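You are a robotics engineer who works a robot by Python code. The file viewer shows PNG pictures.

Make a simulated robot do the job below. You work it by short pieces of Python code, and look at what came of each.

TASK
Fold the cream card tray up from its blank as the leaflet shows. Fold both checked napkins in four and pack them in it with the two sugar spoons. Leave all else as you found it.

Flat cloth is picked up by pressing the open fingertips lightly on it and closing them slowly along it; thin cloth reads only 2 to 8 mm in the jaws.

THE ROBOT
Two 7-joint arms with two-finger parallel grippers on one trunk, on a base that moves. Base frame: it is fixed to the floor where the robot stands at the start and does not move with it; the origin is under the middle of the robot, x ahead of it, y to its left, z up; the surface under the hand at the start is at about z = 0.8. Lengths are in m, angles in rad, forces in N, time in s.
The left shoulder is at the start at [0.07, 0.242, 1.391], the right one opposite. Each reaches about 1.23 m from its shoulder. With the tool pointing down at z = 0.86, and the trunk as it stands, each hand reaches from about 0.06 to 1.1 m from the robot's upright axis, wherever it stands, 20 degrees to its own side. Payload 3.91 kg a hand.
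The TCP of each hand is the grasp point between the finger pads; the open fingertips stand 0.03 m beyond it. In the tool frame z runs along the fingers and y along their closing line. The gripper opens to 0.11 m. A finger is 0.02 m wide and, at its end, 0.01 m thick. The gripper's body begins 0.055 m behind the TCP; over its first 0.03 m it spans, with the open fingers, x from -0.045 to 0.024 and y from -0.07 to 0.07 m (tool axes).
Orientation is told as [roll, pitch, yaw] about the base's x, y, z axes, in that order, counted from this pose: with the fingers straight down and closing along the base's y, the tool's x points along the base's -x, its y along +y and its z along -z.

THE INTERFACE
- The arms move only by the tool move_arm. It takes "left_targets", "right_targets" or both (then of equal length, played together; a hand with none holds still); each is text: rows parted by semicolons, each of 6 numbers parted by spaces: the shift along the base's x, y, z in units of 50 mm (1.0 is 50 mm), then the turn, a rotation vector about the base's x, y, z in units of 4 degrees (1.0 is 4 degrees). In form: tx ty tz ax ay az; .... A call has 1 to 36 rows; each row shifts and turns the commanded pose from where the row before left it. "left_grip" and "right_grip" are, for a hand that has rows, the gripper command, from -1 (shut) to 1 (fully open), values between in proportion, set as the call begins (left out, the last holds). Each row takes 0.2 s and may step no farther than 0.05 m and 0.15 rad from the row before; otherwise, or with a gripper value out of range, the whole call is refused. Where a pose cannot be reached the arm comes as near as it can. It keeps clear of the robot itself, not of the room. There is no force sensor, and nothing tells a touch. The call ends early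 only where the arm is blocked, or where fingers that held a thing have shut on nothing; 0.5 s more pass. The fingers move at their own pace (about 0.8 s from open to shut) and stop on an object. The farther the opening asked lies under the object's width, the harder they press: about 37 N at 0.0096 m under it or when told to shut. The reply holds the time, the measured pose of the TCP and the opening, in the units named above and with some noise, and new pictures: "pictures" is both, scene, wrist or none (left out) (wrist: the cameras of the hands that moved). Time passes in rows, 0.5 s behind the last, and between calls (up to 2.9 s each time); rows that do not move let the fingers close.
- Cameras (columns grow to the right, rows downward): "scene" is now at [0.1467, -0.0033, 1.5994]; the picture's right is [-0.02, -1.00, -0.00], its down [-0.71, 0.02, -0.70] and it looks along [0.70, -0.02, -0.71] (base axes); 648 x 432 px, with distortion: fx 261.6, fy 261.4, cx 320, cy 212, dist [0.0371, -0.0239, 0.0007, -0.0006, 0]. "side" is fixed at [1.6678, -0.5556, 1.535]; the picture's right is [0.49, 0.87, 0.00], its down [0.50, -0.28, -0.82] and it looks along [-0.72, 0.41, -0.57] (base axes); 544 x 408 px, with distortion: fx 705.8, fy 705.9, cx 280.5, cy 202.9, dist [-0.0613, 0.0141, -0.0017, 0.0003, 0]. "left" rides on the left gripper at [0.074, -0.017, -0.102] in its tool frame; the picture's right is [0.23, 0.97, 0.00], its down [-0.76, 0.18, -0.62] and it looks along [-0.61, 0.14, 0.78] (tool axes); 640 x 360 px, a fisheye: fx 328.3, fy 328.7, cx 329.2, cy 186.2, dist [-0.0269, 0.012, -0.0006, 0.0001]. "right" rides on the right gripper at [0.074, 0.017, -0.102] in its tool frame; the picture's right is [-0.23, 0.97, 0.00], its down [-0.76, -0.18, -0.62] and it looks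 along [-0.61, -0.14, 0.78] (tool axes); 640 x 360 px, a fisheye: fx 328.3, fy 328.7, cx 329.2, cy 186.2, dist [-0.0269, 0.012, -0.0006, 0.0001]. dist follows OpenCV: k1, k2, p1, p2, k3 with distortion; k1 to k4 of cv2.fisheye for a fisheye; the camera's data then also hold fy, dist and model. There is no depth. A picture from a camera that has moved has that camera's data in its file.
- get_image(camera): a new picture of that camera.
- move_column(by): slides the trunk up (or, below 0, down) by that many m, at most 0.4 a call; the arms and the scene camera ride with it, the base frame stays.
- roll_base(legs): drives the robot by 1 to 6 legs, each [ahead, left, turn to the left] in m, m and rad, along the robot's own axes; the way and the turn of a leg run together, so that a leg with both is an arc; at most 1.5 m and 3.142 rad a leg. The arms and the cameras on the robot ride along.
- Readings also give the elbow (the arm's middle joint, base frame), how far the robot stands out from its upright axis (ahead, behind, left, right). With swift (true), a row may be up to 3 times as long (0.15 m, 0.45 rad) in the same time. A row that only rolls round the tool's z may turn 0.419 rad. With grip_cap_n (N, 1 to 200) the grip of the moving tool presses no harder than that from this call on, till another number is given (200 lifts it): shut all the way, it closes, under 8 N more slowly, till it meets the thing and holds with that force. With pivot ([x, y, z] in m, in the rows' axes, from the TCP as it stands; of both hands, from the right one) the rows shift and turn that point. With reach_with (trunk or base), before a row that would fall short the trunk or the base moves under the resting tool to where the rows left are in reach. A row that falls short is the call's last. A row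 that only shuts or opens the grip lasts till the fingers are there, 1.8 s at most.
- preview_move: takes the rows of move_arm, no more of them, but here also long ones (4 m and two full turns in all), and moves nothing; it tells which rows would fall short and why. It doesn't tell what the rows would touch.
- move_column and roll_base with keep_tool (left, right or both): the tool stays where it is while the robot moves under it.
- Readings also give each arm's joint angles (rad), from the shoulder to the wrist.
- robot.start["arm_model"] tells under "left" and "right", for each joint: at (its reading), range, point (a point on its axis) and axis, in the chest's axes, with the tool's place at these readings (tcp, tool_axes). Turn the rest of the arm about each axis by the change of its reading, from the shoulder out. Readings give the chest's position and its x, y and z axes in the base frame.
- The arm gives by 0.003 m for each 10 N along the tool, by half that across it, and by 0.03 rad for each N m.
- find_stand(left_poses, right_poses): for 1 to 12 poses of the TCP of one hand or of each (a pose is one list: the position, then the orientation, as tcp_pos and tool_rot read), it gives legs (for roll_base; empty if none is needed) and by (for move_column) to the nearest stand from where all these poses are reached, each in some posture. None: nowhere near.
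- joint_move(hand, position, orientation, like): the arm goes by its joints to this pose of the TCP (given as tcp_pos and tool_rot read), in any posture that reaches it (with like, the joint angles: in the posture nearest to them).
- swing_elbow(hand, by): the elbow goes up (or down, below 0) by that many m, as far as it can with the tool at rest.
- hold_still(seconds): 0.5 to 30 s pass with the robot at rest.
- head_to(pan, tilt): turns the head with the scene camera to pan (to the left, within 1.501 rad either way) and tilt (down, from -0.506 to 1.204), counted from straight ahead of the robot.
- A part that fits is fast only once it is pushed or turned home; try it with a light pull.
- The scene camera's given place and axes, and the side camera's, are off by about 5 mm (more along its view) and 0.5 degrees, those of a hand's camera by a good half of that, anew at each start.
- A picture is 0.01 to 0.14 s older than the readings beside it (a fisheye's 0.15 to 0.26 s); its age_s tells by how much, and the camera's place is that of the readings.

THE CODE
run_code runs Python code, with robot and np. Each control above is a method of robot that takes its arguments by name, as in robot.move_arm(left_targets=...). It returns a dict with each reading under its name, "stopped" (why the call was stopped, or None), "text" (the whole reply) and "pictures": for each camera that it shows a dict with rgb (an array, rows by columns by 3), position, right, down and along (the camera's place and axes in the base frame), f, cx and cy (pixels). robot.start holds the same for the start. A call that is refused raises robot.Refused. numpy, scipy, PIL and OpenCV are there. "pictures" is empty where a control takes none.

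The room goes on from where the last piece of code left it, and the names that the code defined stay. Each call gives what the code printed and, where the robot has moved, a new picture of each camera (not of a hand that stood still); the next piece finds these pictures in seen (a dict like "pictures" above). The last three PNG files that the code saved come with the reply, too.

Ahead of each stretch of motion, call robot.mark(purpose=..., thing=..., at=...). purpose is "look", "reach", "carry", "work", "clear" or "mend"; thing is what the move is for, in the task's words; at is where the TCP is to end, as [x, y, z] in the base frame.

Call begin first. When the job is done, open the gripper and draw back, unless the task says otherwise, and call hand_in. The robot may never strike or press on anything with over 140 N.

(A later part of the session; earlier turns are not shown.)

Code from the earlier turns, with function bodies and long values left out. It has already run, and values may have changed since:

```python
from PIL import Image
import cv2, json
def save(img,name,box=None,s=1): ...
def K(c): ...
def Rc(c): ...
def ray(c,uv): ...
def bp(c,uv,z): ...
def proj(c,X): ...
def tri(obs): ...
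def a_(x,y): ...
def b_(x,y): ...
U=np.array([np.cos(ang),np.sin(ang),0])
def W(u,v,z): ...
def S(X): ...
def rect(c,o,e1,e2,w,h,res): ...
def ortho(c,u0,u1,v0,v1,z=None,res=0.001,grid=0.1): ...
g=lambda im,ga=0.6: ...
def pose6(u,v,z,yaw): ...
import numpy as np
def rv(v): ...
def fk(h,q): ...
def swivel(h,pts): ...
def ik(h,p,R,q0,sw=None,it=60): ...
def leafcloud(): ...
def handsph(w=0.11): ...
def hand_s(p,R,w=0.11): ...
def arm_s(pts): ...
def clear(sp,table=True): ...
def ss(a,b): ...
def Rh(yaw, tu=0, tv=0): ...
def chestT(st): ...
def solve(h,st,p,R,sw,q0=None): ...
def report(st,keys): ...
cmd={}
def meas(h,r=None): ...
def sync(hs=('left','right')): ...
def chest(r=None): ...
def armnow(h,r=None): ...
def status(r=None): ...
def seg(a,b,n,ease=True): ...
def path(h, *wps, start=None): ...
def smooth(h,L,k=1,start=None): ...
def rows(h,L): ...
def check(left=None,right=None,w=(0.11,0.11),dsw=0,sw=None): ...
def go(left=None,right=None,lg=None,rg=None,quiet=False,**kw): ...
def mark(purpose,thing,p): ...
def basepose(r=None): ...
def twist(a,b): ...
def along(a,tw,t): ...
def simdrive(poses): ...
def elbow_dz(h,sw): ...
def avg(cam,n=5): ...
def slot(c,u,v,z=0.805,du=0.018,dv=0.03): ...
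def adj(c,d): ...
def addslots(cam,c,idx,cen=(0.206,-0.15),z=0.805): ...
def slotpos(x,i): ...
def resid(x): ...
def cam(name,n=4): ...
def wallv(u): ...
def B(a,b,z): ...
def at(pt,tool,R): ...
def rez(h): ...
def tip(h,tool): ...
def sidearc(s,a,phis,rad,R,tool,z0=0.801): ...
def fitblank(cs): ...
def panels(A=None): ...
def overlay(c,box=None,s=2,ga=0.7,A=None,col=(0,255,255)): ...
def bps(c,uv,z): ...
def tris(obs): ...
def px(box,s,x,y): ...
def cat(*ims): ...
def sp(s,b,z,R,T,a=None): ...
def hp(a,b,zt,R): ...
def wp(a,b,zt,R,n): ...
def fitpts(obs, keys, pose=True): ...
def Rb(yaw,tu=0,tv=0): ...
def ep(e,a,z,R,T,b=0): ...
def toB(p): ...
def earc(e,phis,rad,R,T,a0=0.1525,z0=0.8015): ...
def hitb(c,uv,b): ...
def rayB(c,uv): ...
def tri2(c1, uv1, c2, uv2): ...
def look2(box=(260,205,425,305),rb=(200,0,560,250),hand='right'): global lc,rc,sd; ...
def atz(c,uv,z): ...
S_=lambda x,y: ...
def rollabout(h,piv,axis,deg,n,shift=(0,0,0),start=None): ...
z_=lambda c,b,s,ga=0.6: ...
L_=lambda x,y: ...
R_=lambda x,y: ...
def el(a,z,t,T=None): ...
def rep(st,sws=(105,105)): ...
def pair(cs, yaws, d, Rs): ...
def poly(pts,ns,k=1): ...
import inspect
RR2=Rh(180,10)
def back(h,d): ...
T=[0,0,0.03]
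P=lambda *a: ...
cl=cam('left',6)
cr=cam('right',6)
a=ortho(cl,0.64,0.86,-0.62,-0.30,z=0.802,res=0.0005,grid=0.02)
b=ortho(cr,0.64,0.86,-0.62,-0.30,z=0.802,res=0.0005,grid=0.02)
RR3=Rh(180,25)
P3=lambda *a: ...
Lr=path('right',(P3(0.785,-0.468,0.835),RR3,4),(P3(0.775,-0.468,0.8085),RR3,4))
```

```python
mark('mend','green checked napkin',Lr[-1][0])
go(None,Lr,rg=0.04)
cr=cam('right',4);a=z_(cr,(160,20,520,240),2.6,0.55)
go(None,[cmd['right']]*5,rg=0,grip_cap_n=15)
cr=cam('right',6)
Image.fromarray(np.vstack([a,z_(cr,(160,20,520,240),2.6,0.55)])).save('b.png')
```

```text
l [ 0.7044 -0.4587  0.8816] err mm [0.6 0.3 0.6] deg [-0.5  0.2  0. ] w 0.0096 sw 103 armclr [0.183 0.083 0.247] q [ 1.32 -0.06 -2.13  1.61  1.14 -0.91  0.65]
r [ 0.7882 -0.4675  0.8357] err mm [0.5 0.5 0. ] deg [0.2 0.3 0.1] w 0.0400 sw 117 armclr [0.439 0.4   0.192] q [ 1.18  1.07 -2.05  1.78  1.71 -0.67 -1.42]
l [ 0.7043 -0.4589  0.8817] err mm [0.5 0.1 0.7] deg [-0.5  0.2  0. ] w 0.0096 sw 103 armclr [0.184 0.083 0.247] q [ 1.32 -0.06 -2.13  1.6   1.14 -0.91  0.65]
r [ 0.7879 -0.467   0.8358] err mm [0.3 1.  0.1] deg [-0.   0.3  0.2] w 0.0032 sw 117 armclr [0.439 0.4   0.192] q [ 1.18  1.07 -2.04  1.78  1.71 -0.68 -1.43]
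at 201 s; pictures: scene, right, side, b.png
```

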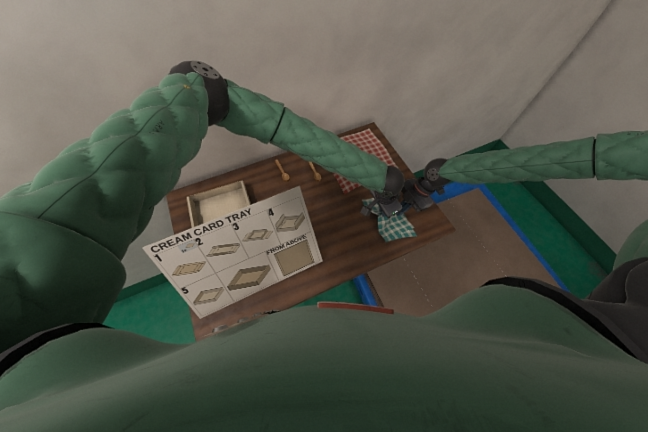

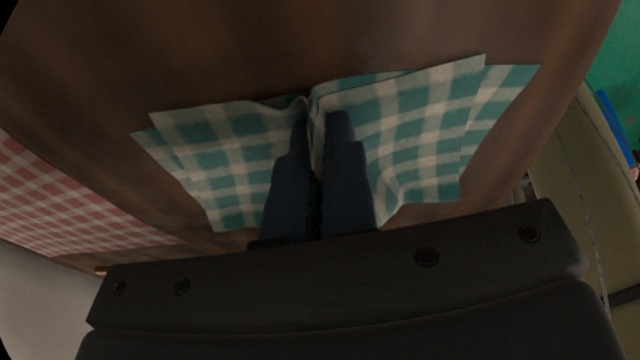

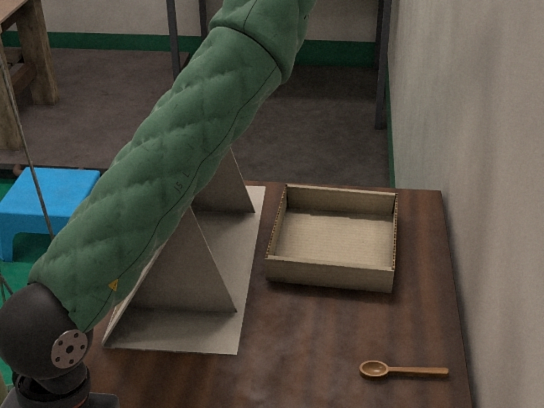

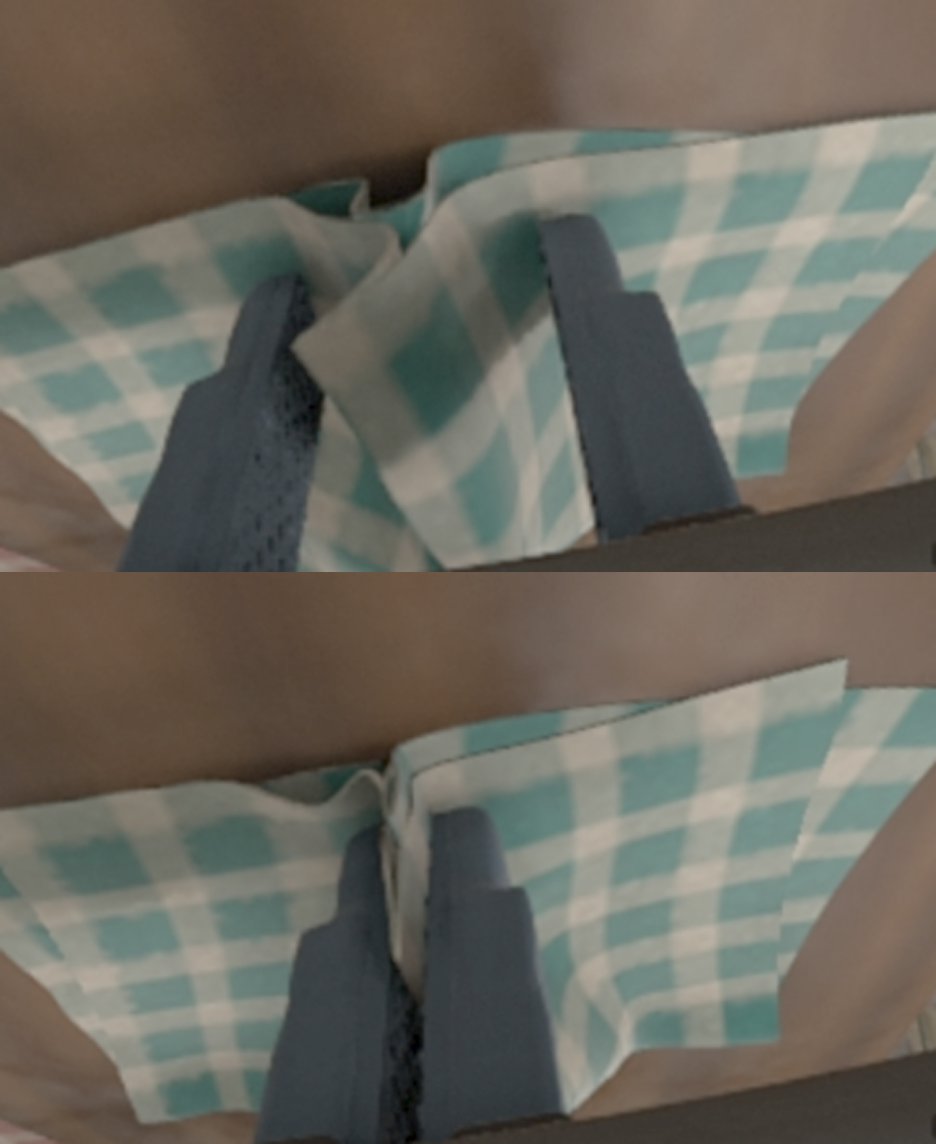

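```python
RL4=Rh(0,-13);RR4=Rh(180,13)
Ll=path('left',(at([0.709,-0.459,0.856],T,RL4),RL4,4),(at([0.709,-0.459,0.895],T,RL4),RL4,4))
Lr=path('right',(at([0.785,-0.461,0.851],T,Rh(180,16)),Rh(180,16),4),(at([0.787,-0.459,0.893],T,RR4),RR4,4))
Ll=smooth('left',Ll,1);Lr=smooth('right',Lr,1)
check(Ll,Lr,w=(0.01,0.01))
mark('work','green checked napkin',Ll[-1][0])
go(Ll,Lr,lg=0,rg=0,grip_cap_n=20)
cl=cam('left',4);cr=cam('right',4);cs=cam('scene',6)
Image.fromarray(np.vstack([z_(cl,(100,0,600,240),2,0.6),z_(cr,(100,0,600,240),2,0.6)])).save('a.png')
Image.fromarray(z_(cs,(340,150,460,260),7,0.7)).save('c.png')
```

```text
l arm w/l/t [0.171 0.076 0.242] hand [0.379 0.137 0.051] ikerr 0.0001 jmargin 0.35 (j2)
r arm w/l/t [0.424 0.383 0.201] hand [0.376 0.32  0.017] ikerr 0.0000 jmargin 0.35 (j3)
hand-hand 0.027
l [ 0.7023 -0.4597  0.9251] err mm [ 0.  -0.7  0.9] deg [-0.4  0.1  0. ] w 0.0096 sw 103 armclr [0.17  0.107 0.288] q [ 1.36 -0.02 -2.1   1.69  1.1  -0.91  0.7 ]
r [ 0.7939 -0.459   0.923 ] err mm [ 0.1 -0.   0.8] deg [ 0.2  0.1 -0.1] w 0.0030 sw 113 armclr [0.434 0.383 0.289] q [ 1.35  1.13 -2.08  1.96  1.38 -0.84 -1.06]
at 204 s; pictures: scene, right, left, side, a.png, c.png
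```

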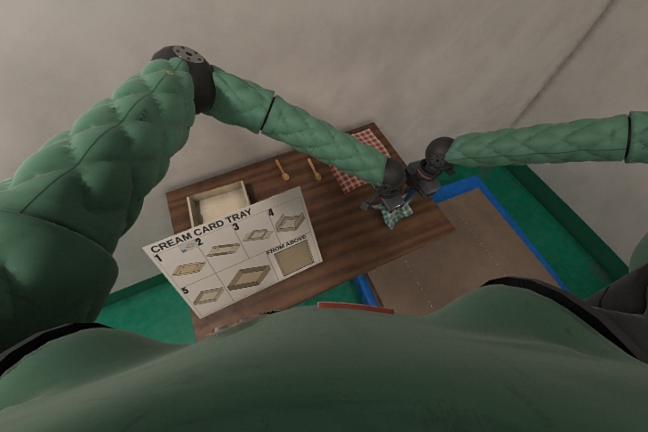

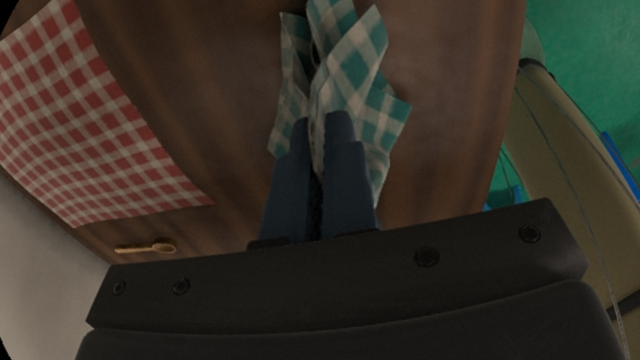

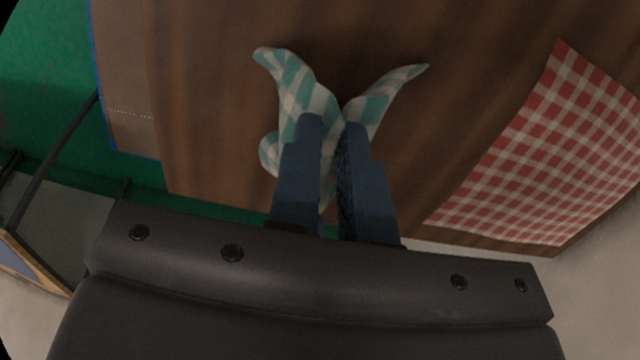

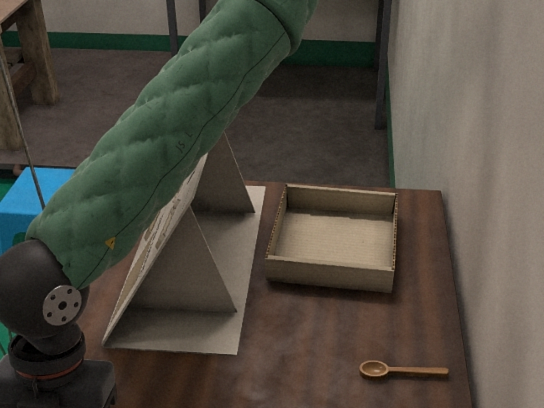

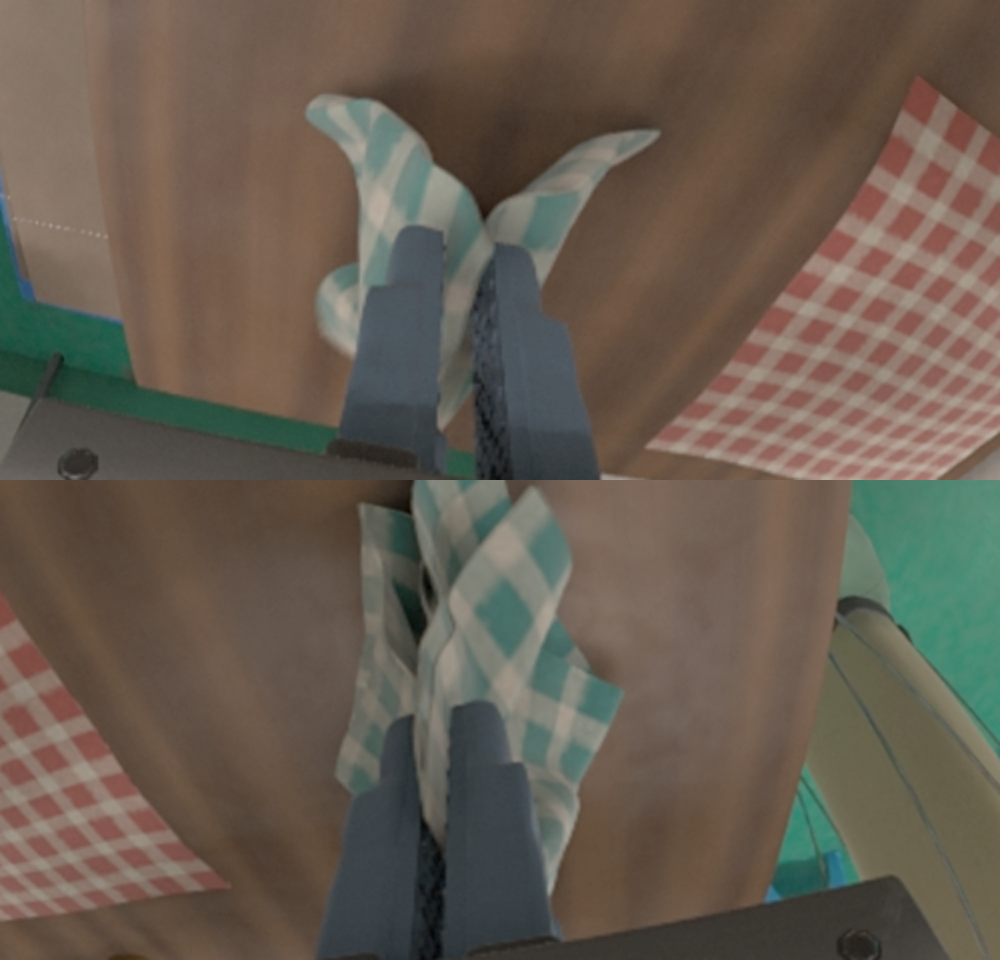

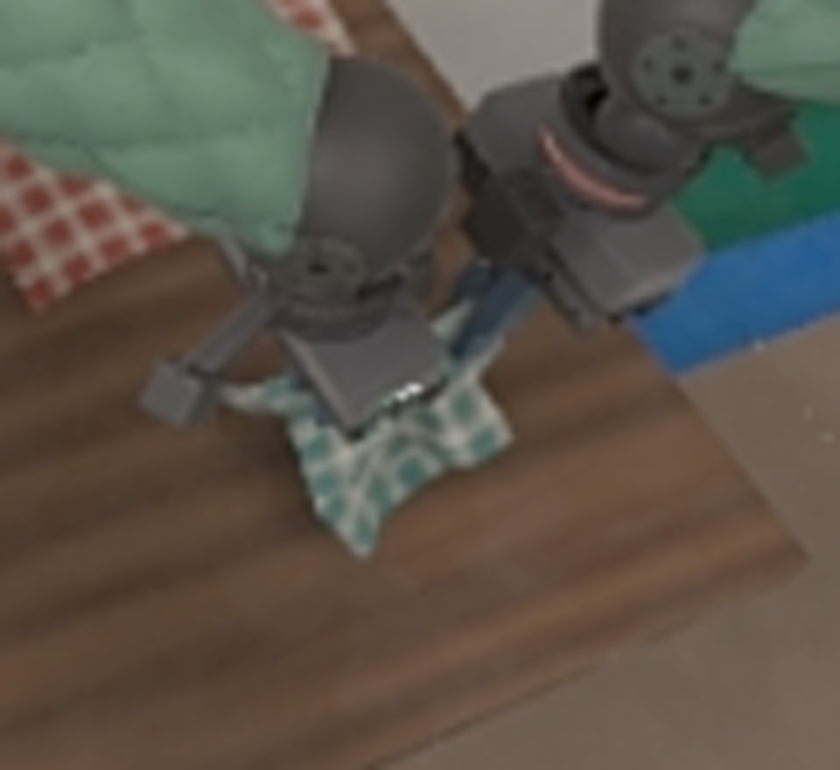

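```python
c0=np.array([0.748,-0.459,0.894])
cs_=poly([c0,(0.745,-0.445,0.975),(0.68,-0.25,1.0),(0.60,-0.205,1.0),(0.20,-0.225,0.995)],[4,7,3,13],2)
A,Bq=pair(cs_,np.linspace(0,-4.6,len(cs_)),0.078,[(Rh(y,-13),Rh(180+y,13)) for y in np.linspace(0,-4.6,len(cs_))])
check(A,Bq,w=(0.01,0.01))
check(A,Bq,w=(0.01,0.01),dsw=-12)
check(A,Bq,w=(0.01,0.01),dsw=10)
print(Rh(-4.6,-13).round(3))
```

```text
l arm w/l/t [0.117 0.115 0.3  ] hand [0.129 0.076 0.113] ikerr 0.0000 jmargin 0.39 (j2)
r arm w/l/t [0.178 0.155 0.304] hand [0.13  0.071 0.113] ikerr 0.0000 jmargin 0.38 (j3)
hand-hand 0.027
l arm w/l/t [0.131 0.086 0.295] hand [0.129 0.076 0.113] ikerr 0.0001 jmargin 0.40 (j4)
r arm w/l/t [0.18  0.151 0.299] hand [0.13  0.071 0.113] ikerr 0.0000 jmargin 0.51 (j4)
hand-hand 0.027
l arm w/l/t [0.112 0.137 0.304] hand [0.129 0.076 0.113] ikerr 0.0000 jmargin 0.30 (j3)
r arm w/l/t [0.176 0.158 0.307] hand [0.13  0.071 0.113] ikerr 0.0000 jmargin 0.09 (j3)
hand-hand 0.027
[[-0.971  0.078  0.225]
 [ 0.08   0.997  0.   ]
 [-0.224  0.018 -0.974]]
at 204 s; pictures: none, as the robot has not moved
```

```python
mark('carry','green checked napkin',(0.145,-0.13,0.845))
k=16
print(cs_[k-1])
go(A[:k],Bq[:k])
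cl=cam('left',4);cr=cam('right',4);cs=cam('scene',8);cd=cam('side',6)
Image.fromarray(np.vstack([z_(cl,(100,0,600,240),2,0.6),z_(cr,(100,0,600,240),2,0.6)])).save('a.png')
Image.fromarray(z_(cs,(240,80,400,220),6,0.7)).save('c.png')
```

```text
[ 0.5385 -0.2081  0.9992]
l [ 0.4929 -0.2066  1.0291] err mm [ 0.1 -0.3  0.6] deg [-0.3 -0.1  0.1] w 0.0096 sw 111 armclr [0.11  0.181 0.393] q [ 1.58  0.48 -2.1   1.84  1.36 -0.84  0.15]
r [ 0.5847 -0.2094  1.0287] err mm [0.6 0.5 0.2] deg [ 0.4 -0.1  0. ] w 0.0030 sw 104 armclr [0.189 0.24  0.389] q [ 1.47  0.62 -1.95  1.76  1.56 -0.99 -0.76]
at 208 s; pictures: scene, right, left, side, a.png, c.png
```

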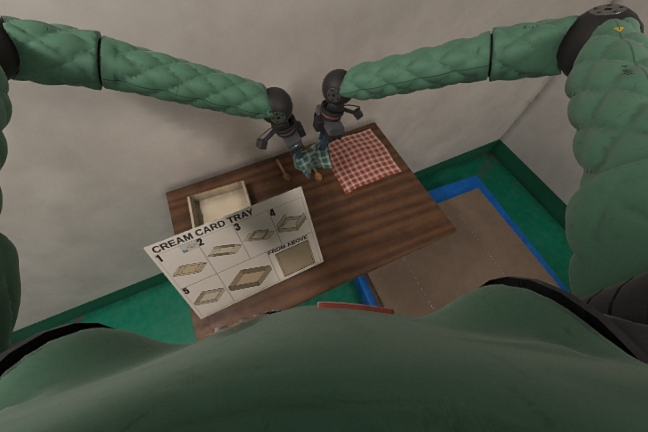

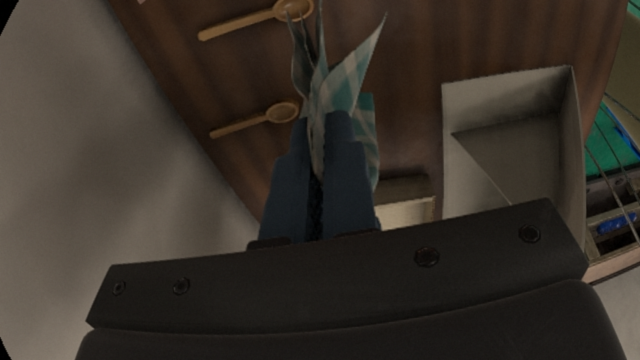

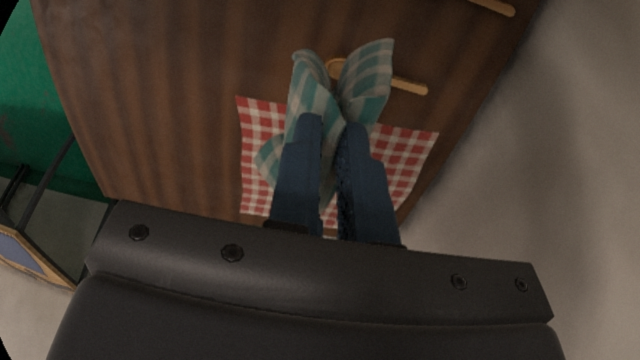

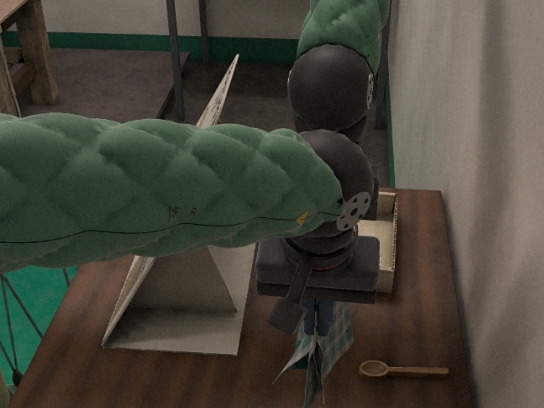

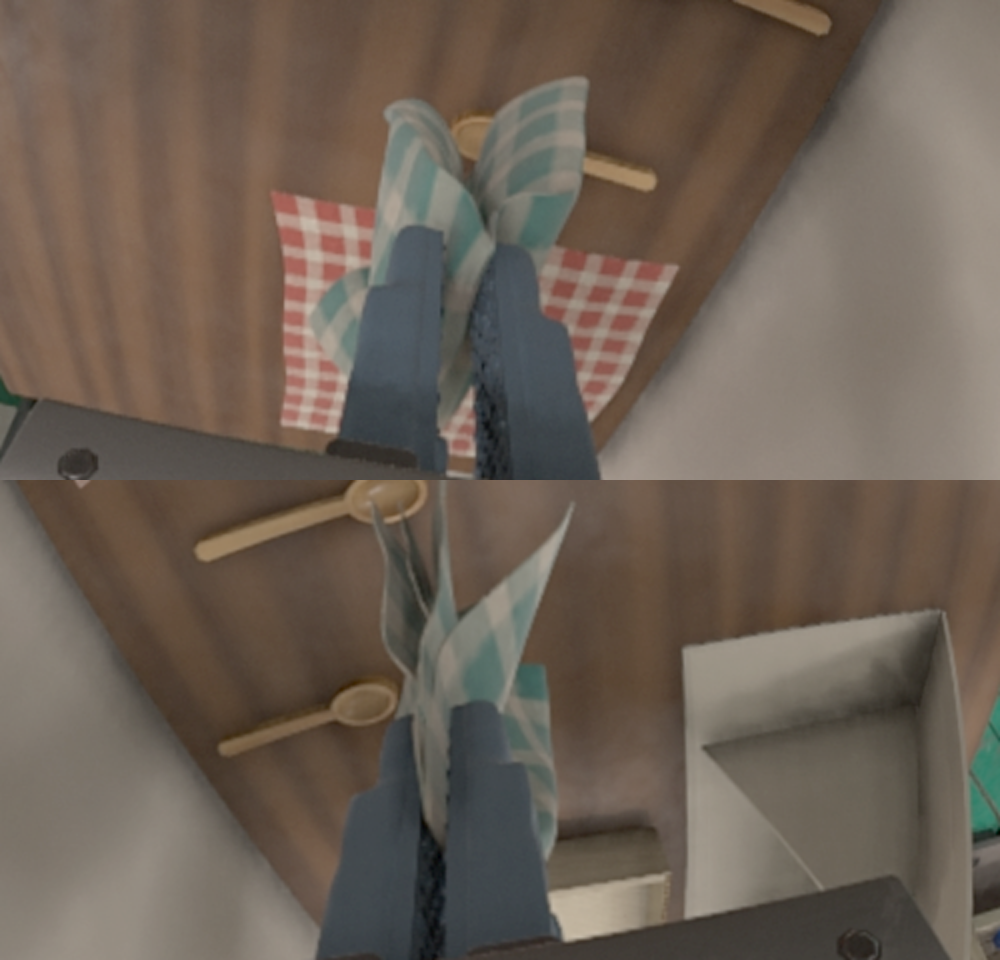

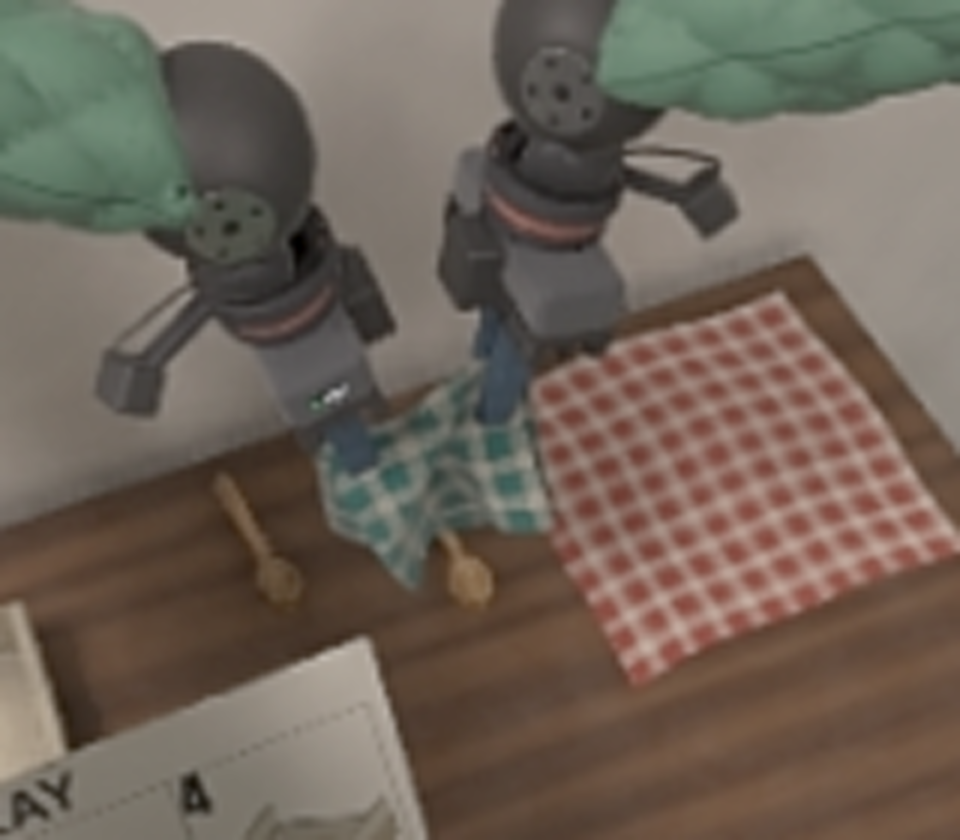

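```python
Image.fromarray(z_(cd,(250,280,380,408),7,0.6)).save('a.png')
cs=cam('scene',16)
im=rect(cs,W(0.44,-0.208,1.06),U,np.array([0,0,-1.0]),0.22,0.24,0.0003)
for u in np.arange(0.44,0.66,0.02):
    x=int((u-0.44)/0.0003);cv2.line(im,(x,0),(x,10),(255,255,0),1);cv2.putText(im,'%.2f'%u,(x,22),0,0.4,(255,255,0),1)
for z in np.arange(1.06,0.82,-0.02):
    y=int((1.06-z)/0.0003);cv2.line(im,(0,y),(10,y),(255,255,0),1);cv2.putText(im,'%.2f'%z,(12,y+4),0,0.4,(255,255,0),1)
Image.fromarray(g(im,0.7)).save('b.png')
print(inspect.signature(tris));print(S(cs['position']),S(cd['position']),S(cr['position']),S(cl['position']))
```

```text
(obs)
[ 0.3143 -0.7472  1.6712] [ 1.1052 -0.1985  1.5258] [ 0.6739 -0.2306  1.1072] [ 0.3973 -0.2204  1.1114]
at 208 s; pictures: a.png, b.png
```

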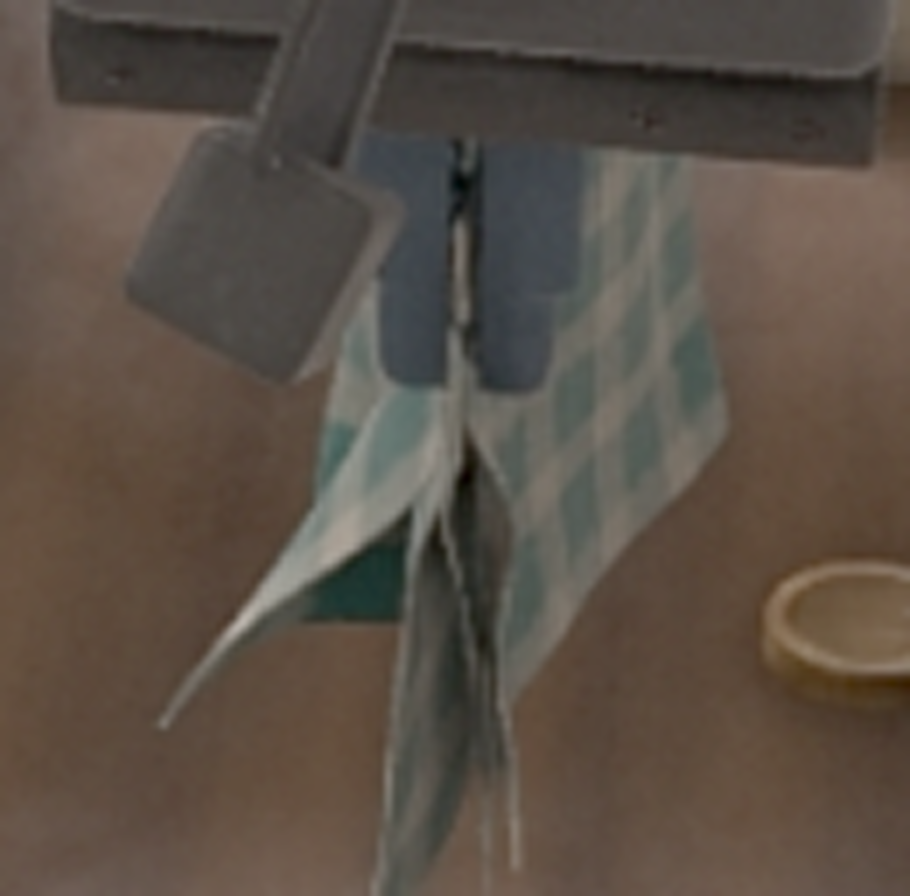

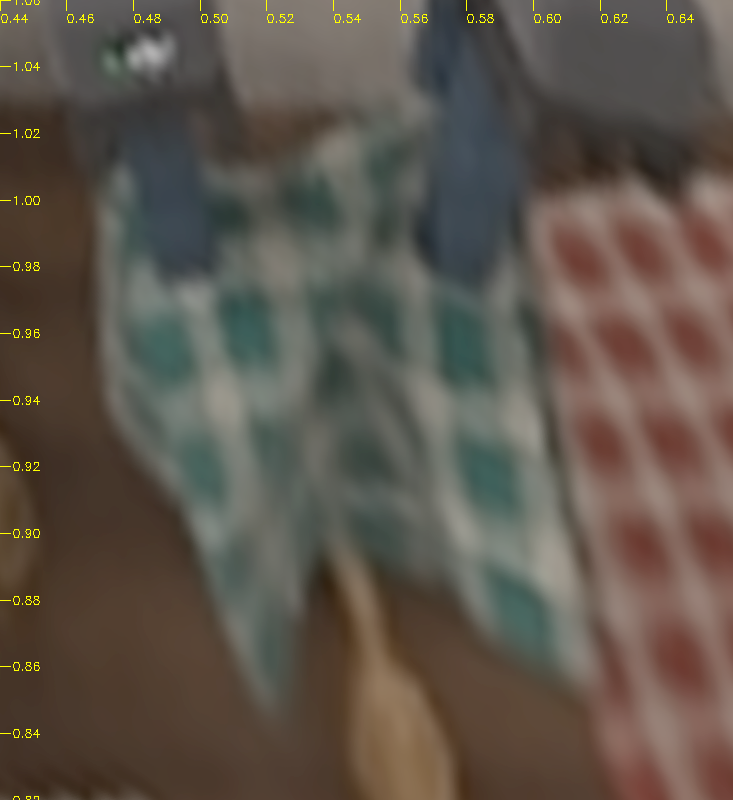

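```python
for n,o in dict(outer_front=[(cd,(273.3,383.6)),(cr,(386.5,12.5))],outer_back=[(cd,(323.9,404)),(cr,(286,11))],fold_front=[(cd,(292.9,368.6)),(cl,(294,54))],fold_front2=[(cr,(372.5,93.5)),(cl,(294,54))],fold_back=[(cd,(354.3,340.7)),(cl,(393.5,40))]).items():
    try: print(n,tris(o))
    except Exception as e: print(n,e)
print(tip('left',T),tip('right',T))
```

```text
outer_front (array([ 0.5991, -0.253 ,  0.9316]), array([0.0011, 0.0011]))
outer_back (array([ 0.609 , -0.1971,  0.9142]), array([0.0007, 0.0007]))
fold_front (array([ 0.529 , -0.2348,  0.8782]), array([0.0005, 0.0005]))
fold_front2 (array([ 0.5184, -0.2348,  0.8969]), array([0.0017, 0.0017]))
fold_back (array([ 0.4926, -0.1637,  0.8935]), array([0.0011, 0.0011]))
[ 0.4997 -0.2067  0.9999] [ 0.578  -0.2092  0.9995]
at 208 s; pictures: none, as the robot has not moved
```

```python
YT=-4.6
def duo(cs,seps,ll,lr,tv,yaw):
    n=len(cs);f=lambda x:np.interp(np.linspace(0,1,n+1)[1:],np.linspace(0,1,len(x)),x) if np.ndim(x) else np.full(n,x,float)
    seps,ll,lr,tv,yaw=[np.array(x,float) if np.ndim(x) and len(x)==n else f(x) for x in (seps,ll,lr,tv,yaw)]
    Ll=[];Lr=[]
    from scipy.spatial.transform import Rotation as Ro
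    for c,d,a,b,t,y in zip(cs,seps,ll,lr,tv,yaw):
        Z=Ro.from_euler('z',y,degrees=True).as_matrix()@Ro.from_euler('x',-t,degrees=True).as_matrix()
        Rl=Z@Rh(0,a);Rr=Z@Rh(180,b);e=Z[:,0]
        Ll.append((np.array(c)-e*d/2-Rl@[0,0,0.03],Rl));Lr.append((np.array(c)+e*d/2-Rr@[0,0,0.03],Rr))
    return Ll,Lr
print(B(0,0,0.8),B(0,-0.09,0.985),B(0,0.035,0.812))
c1=cs_[k-1];y1=np.linspace(0,-4.6,len(cs_))[k-1]
c2=poly([c1,(0.30,-0.235,0.995),B(0,-0.095,0.985)],[7,5],1)
A2,B2=duo(c2,[0.078,0.088,0.088],[-13,-7,-7],[13,9,9],[0,12,25],[y1,YT])
check(A2,B2,w=(0.01,0.01))
print(A2[-1][1].round(2))
c3=poly([c2[-1],B(0,-0.115,0.925),B(0,-0.06,0.895),B(0,0.035,0.813)],[3,4,8],1)
A3,B3=duo(c3,0.088,-7,9,[25,28,22,16,10],YT)
check(A3,B3,w=(0.01,0.01))
```

```text
[ 0.1862 -0.1914  0.8   ] [ 0.1789 -0.2811  0.985 ] [ 0.189  -0.1565  0.812 ]
l arm w/l/t [0.114 0.166 0.356] hand [0.128 0.067 0.179] ikerr 0.0000 jmargin 0.42 (j3)
r arm w/l/t [0.155 0.151 0.352] hand [0.133 0.057 0.179] ikerr 0.0000 jmargin 0.44 (j2)
hand-hand 0.018
[[-0.99  0.07  0.09]
 [ 0.03  0.9  -0.43]
 [-0.11 -0.42 -0.9 ]]
l arm w/l/t [0.081 0.129 0.205] hand [0.06  0.051 0.01 ] ikerr 0.0000 jmargin 0.46 (j3)
r arm w/l/t [0.096 0.089 0.201] hand [0.068 0.042 0.01 ] ikerr 0.0000 jmargin 0.31 (j2)
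hand-hand 0.018
at 208 s; pictures: none, as the robot has not moved
```

```python
go(A2,B2)
cl=cam('left',4);cr=cam('right',4);cs=cam('scene',8);cd=cam('side',6)
Image.fromarray(np.vstack([z_(cl,(100,0,600,240),2,0.6),z_(cr,(100,0,600,240),2,0.6)])).save('a.png')
Image.fromarray(z_(cd,(200,100,420,320),4,0.6)).save('c.png')
```

```text
l [ 0.1324 -0.2695  1.0123] err mm [0.4 0.2 0.3] deg [-0.2  0.2  0.2] w 0.0096 sw 111 armclr [0.16  0.163 0.361] q [ 1.54  1.1  -2.17  2.05  1.74 -1.08 -0.48]
r [ 0.2282 -0.2769  1.0116] err mm [ 0.1  0.6 -0.3] deg [ 0.1 -0.1 -0.1] w 0.0030 sw 97 armclr [0.174 0.145 0.354] q [ 1.36  0.08 -1.91  1.61  1.82 -1.21 -0.36]
at 212 s; pictures: scene, right, left, side, a.png, c.png
```

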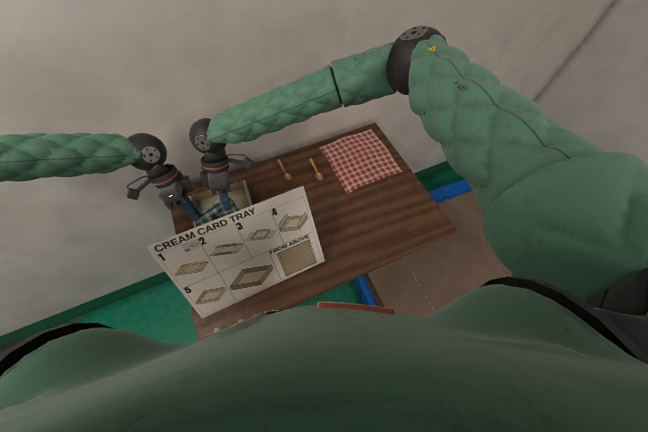

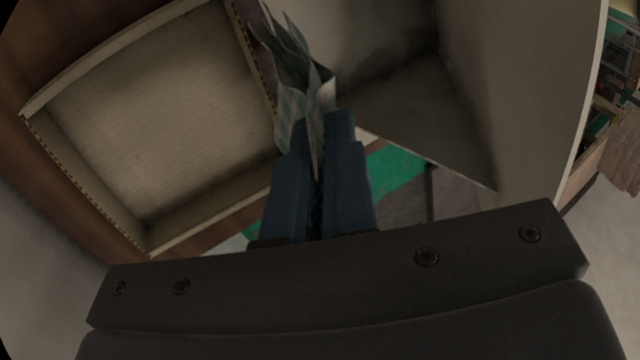

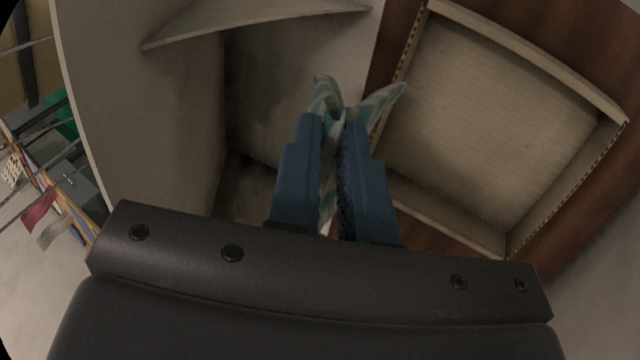

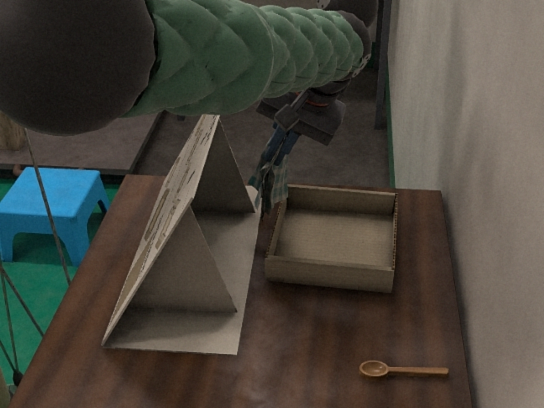

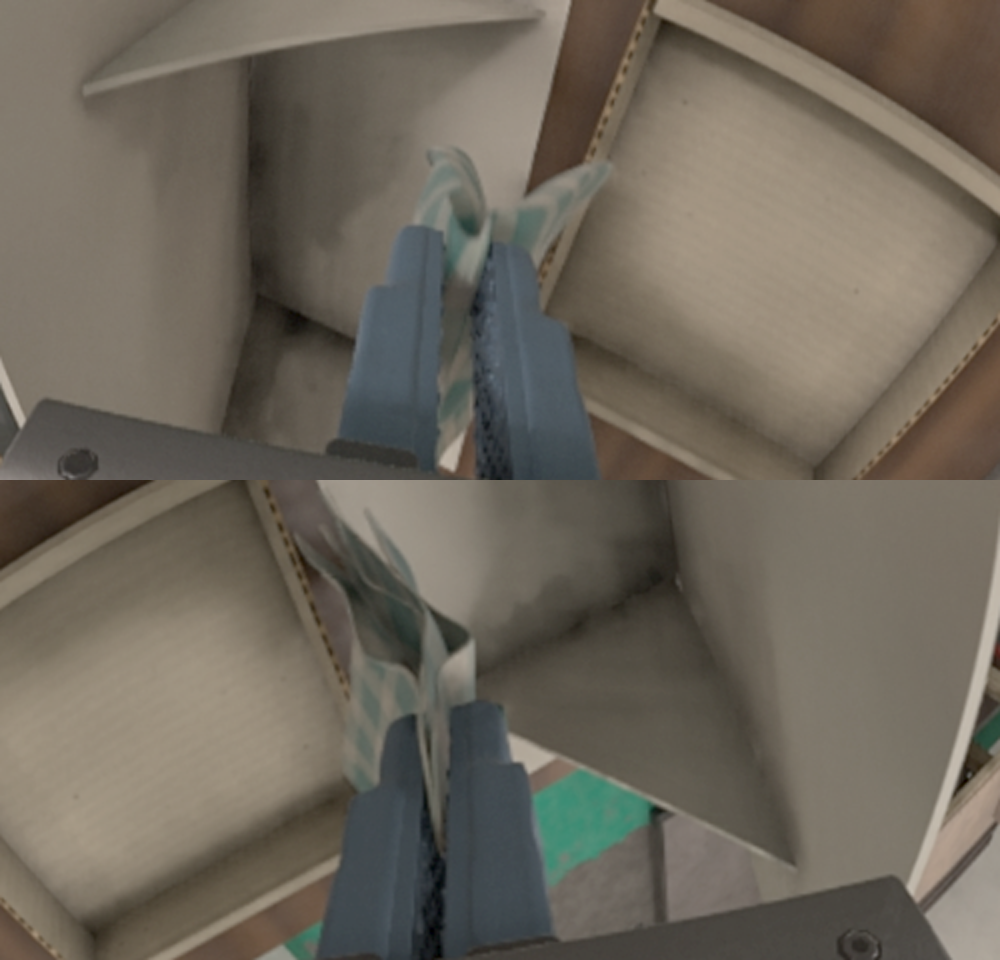

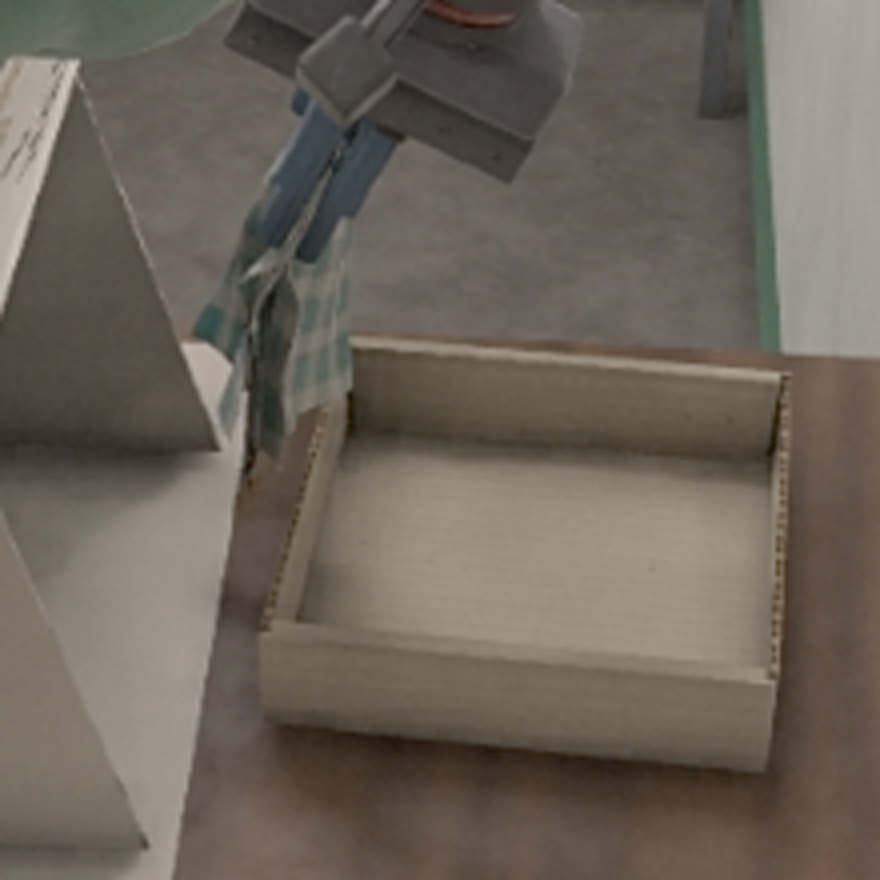

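```python
print(tris([(cd,(288,197)),(cl,(405.5,82.5))]))
a=ortho(cl,0.06,0.32,-0.32,-0.06,z=0.846,res=0.0005,grid=0);b=ortho(cr,0.06,0.32,-0.32,-0.06,z=0.846,res=0.0005,grid=0);c=ortho(cd,0.06,0.32,-0.32,-0.06,z=0.846,res=0.0005,grid=0)
out=[]
for im in (a,b,c):
    im=g(im,0.6).copy()
    pts=np.array([[(B(x,y,0)[0]-0.06)/0.0005,(-0.06-B(x,y,0)[1])/0.0005] for x,y in((-.094,-.094),(.094,-.094),(.094,.094),(-.094,.094))]).round().astype(np.int32)
    cv2.polylines(im,[pts],True,(255,0,0),1);out.append(im)
Image.fromarray(cat(*out)).save('a.png')
```

```text
(array([ 0.1456, -0.2713,  0.8638]), array([0.0017, 0.0017]))
at 212 s; pictures: a.png
```

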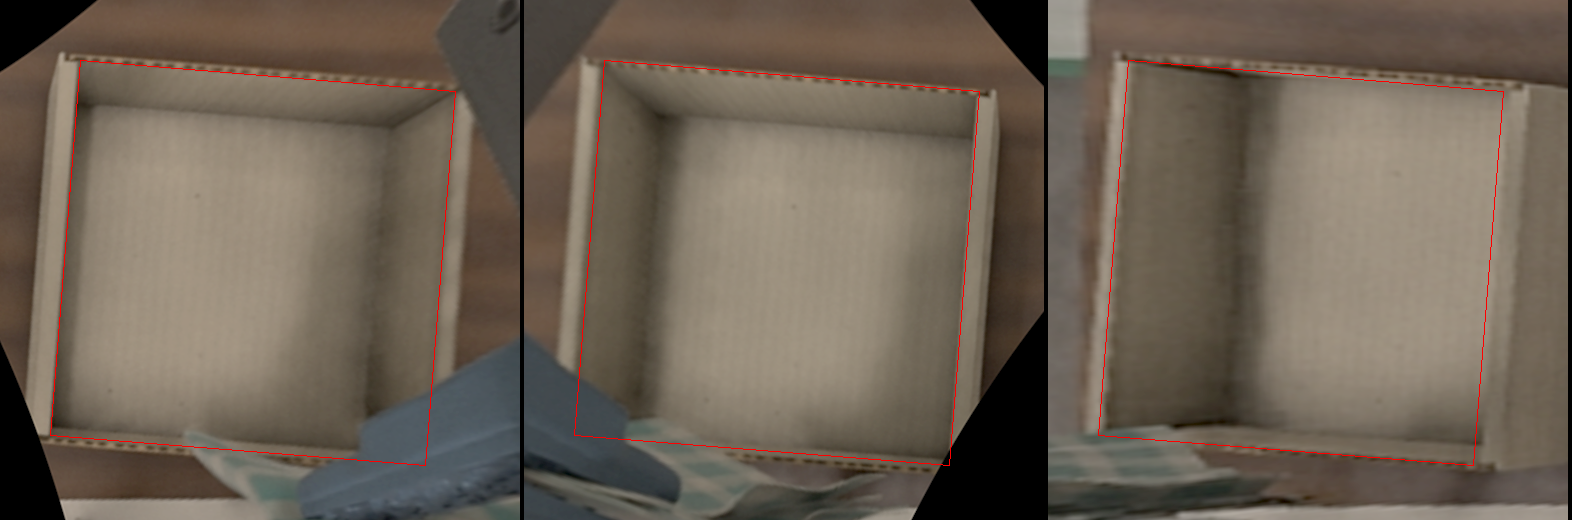

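```python
c3=poly([c2[-1],B(0,-0.119,0.975),B(0,-0.119,0.935),B(0,-0.05,0.888),B(0,0.0,0.848),B(0,0.039,0.8135)],[2,3,5,4,5],1)
n=len(c3)
tv=np.interp(np.arange(1,n+1),[0,5,10,n],[25,28,22,10])
A3,B3=duo(c3,0.088,-7,9,tv,YT)
check(A3,B3,w=(0.01,0.01))
mark('carry','green checked napkin',A3[-1][0])
go(A3,B3)
cl=cam('left',4);cr=cam('right',4);cs=cam('scene',8);cd=cam('side',6)
Image.fromarray(np.vstack([z_(cl,(70,0,570,240),2,0.6),z_(cr,(100,0,600,240),2,0.6)])).save('a.png')
Image.fromarray(z_(cd,(230,130,420,310),5,0.6)).save('c.png')
```

```text
l arm w/l/t [0.077 0.129 0.205] hand [0.056 0.041 0.01 ] ikerr 0.0001 jmargin 0.41 (j3)
r arm w/l/t [0.093 0.076 0.199] hand [0.064 0.031 0.01 ] ikerr 0.0001 jmargin 0.34 (j2)
hand-hand 0.018
l [ 0.1415 -0.1434  0.8435] err mm [-0.7  0.1  0.7] deg [-0.3  0.1  0.4] w 0.0096 sw 116 armclr [0.082 0.161 0.213] q [ 1.31  0.92 -2.11  1.67  1.55 -0.83 -0.57]
r [ 0.2379 -0.151   0.8431] err mm [-0.4  0.4  0.4] deg [-0.2  0.   0.4] w 0.0032 sw 99 armclr [0.098 0.083 0.207] q [ 1.21 -0.06 -1.99  1.16  1.63 -1.03 -0.61]
at 216 s; pictures: scene, right, left, side, a.png, c.png
```

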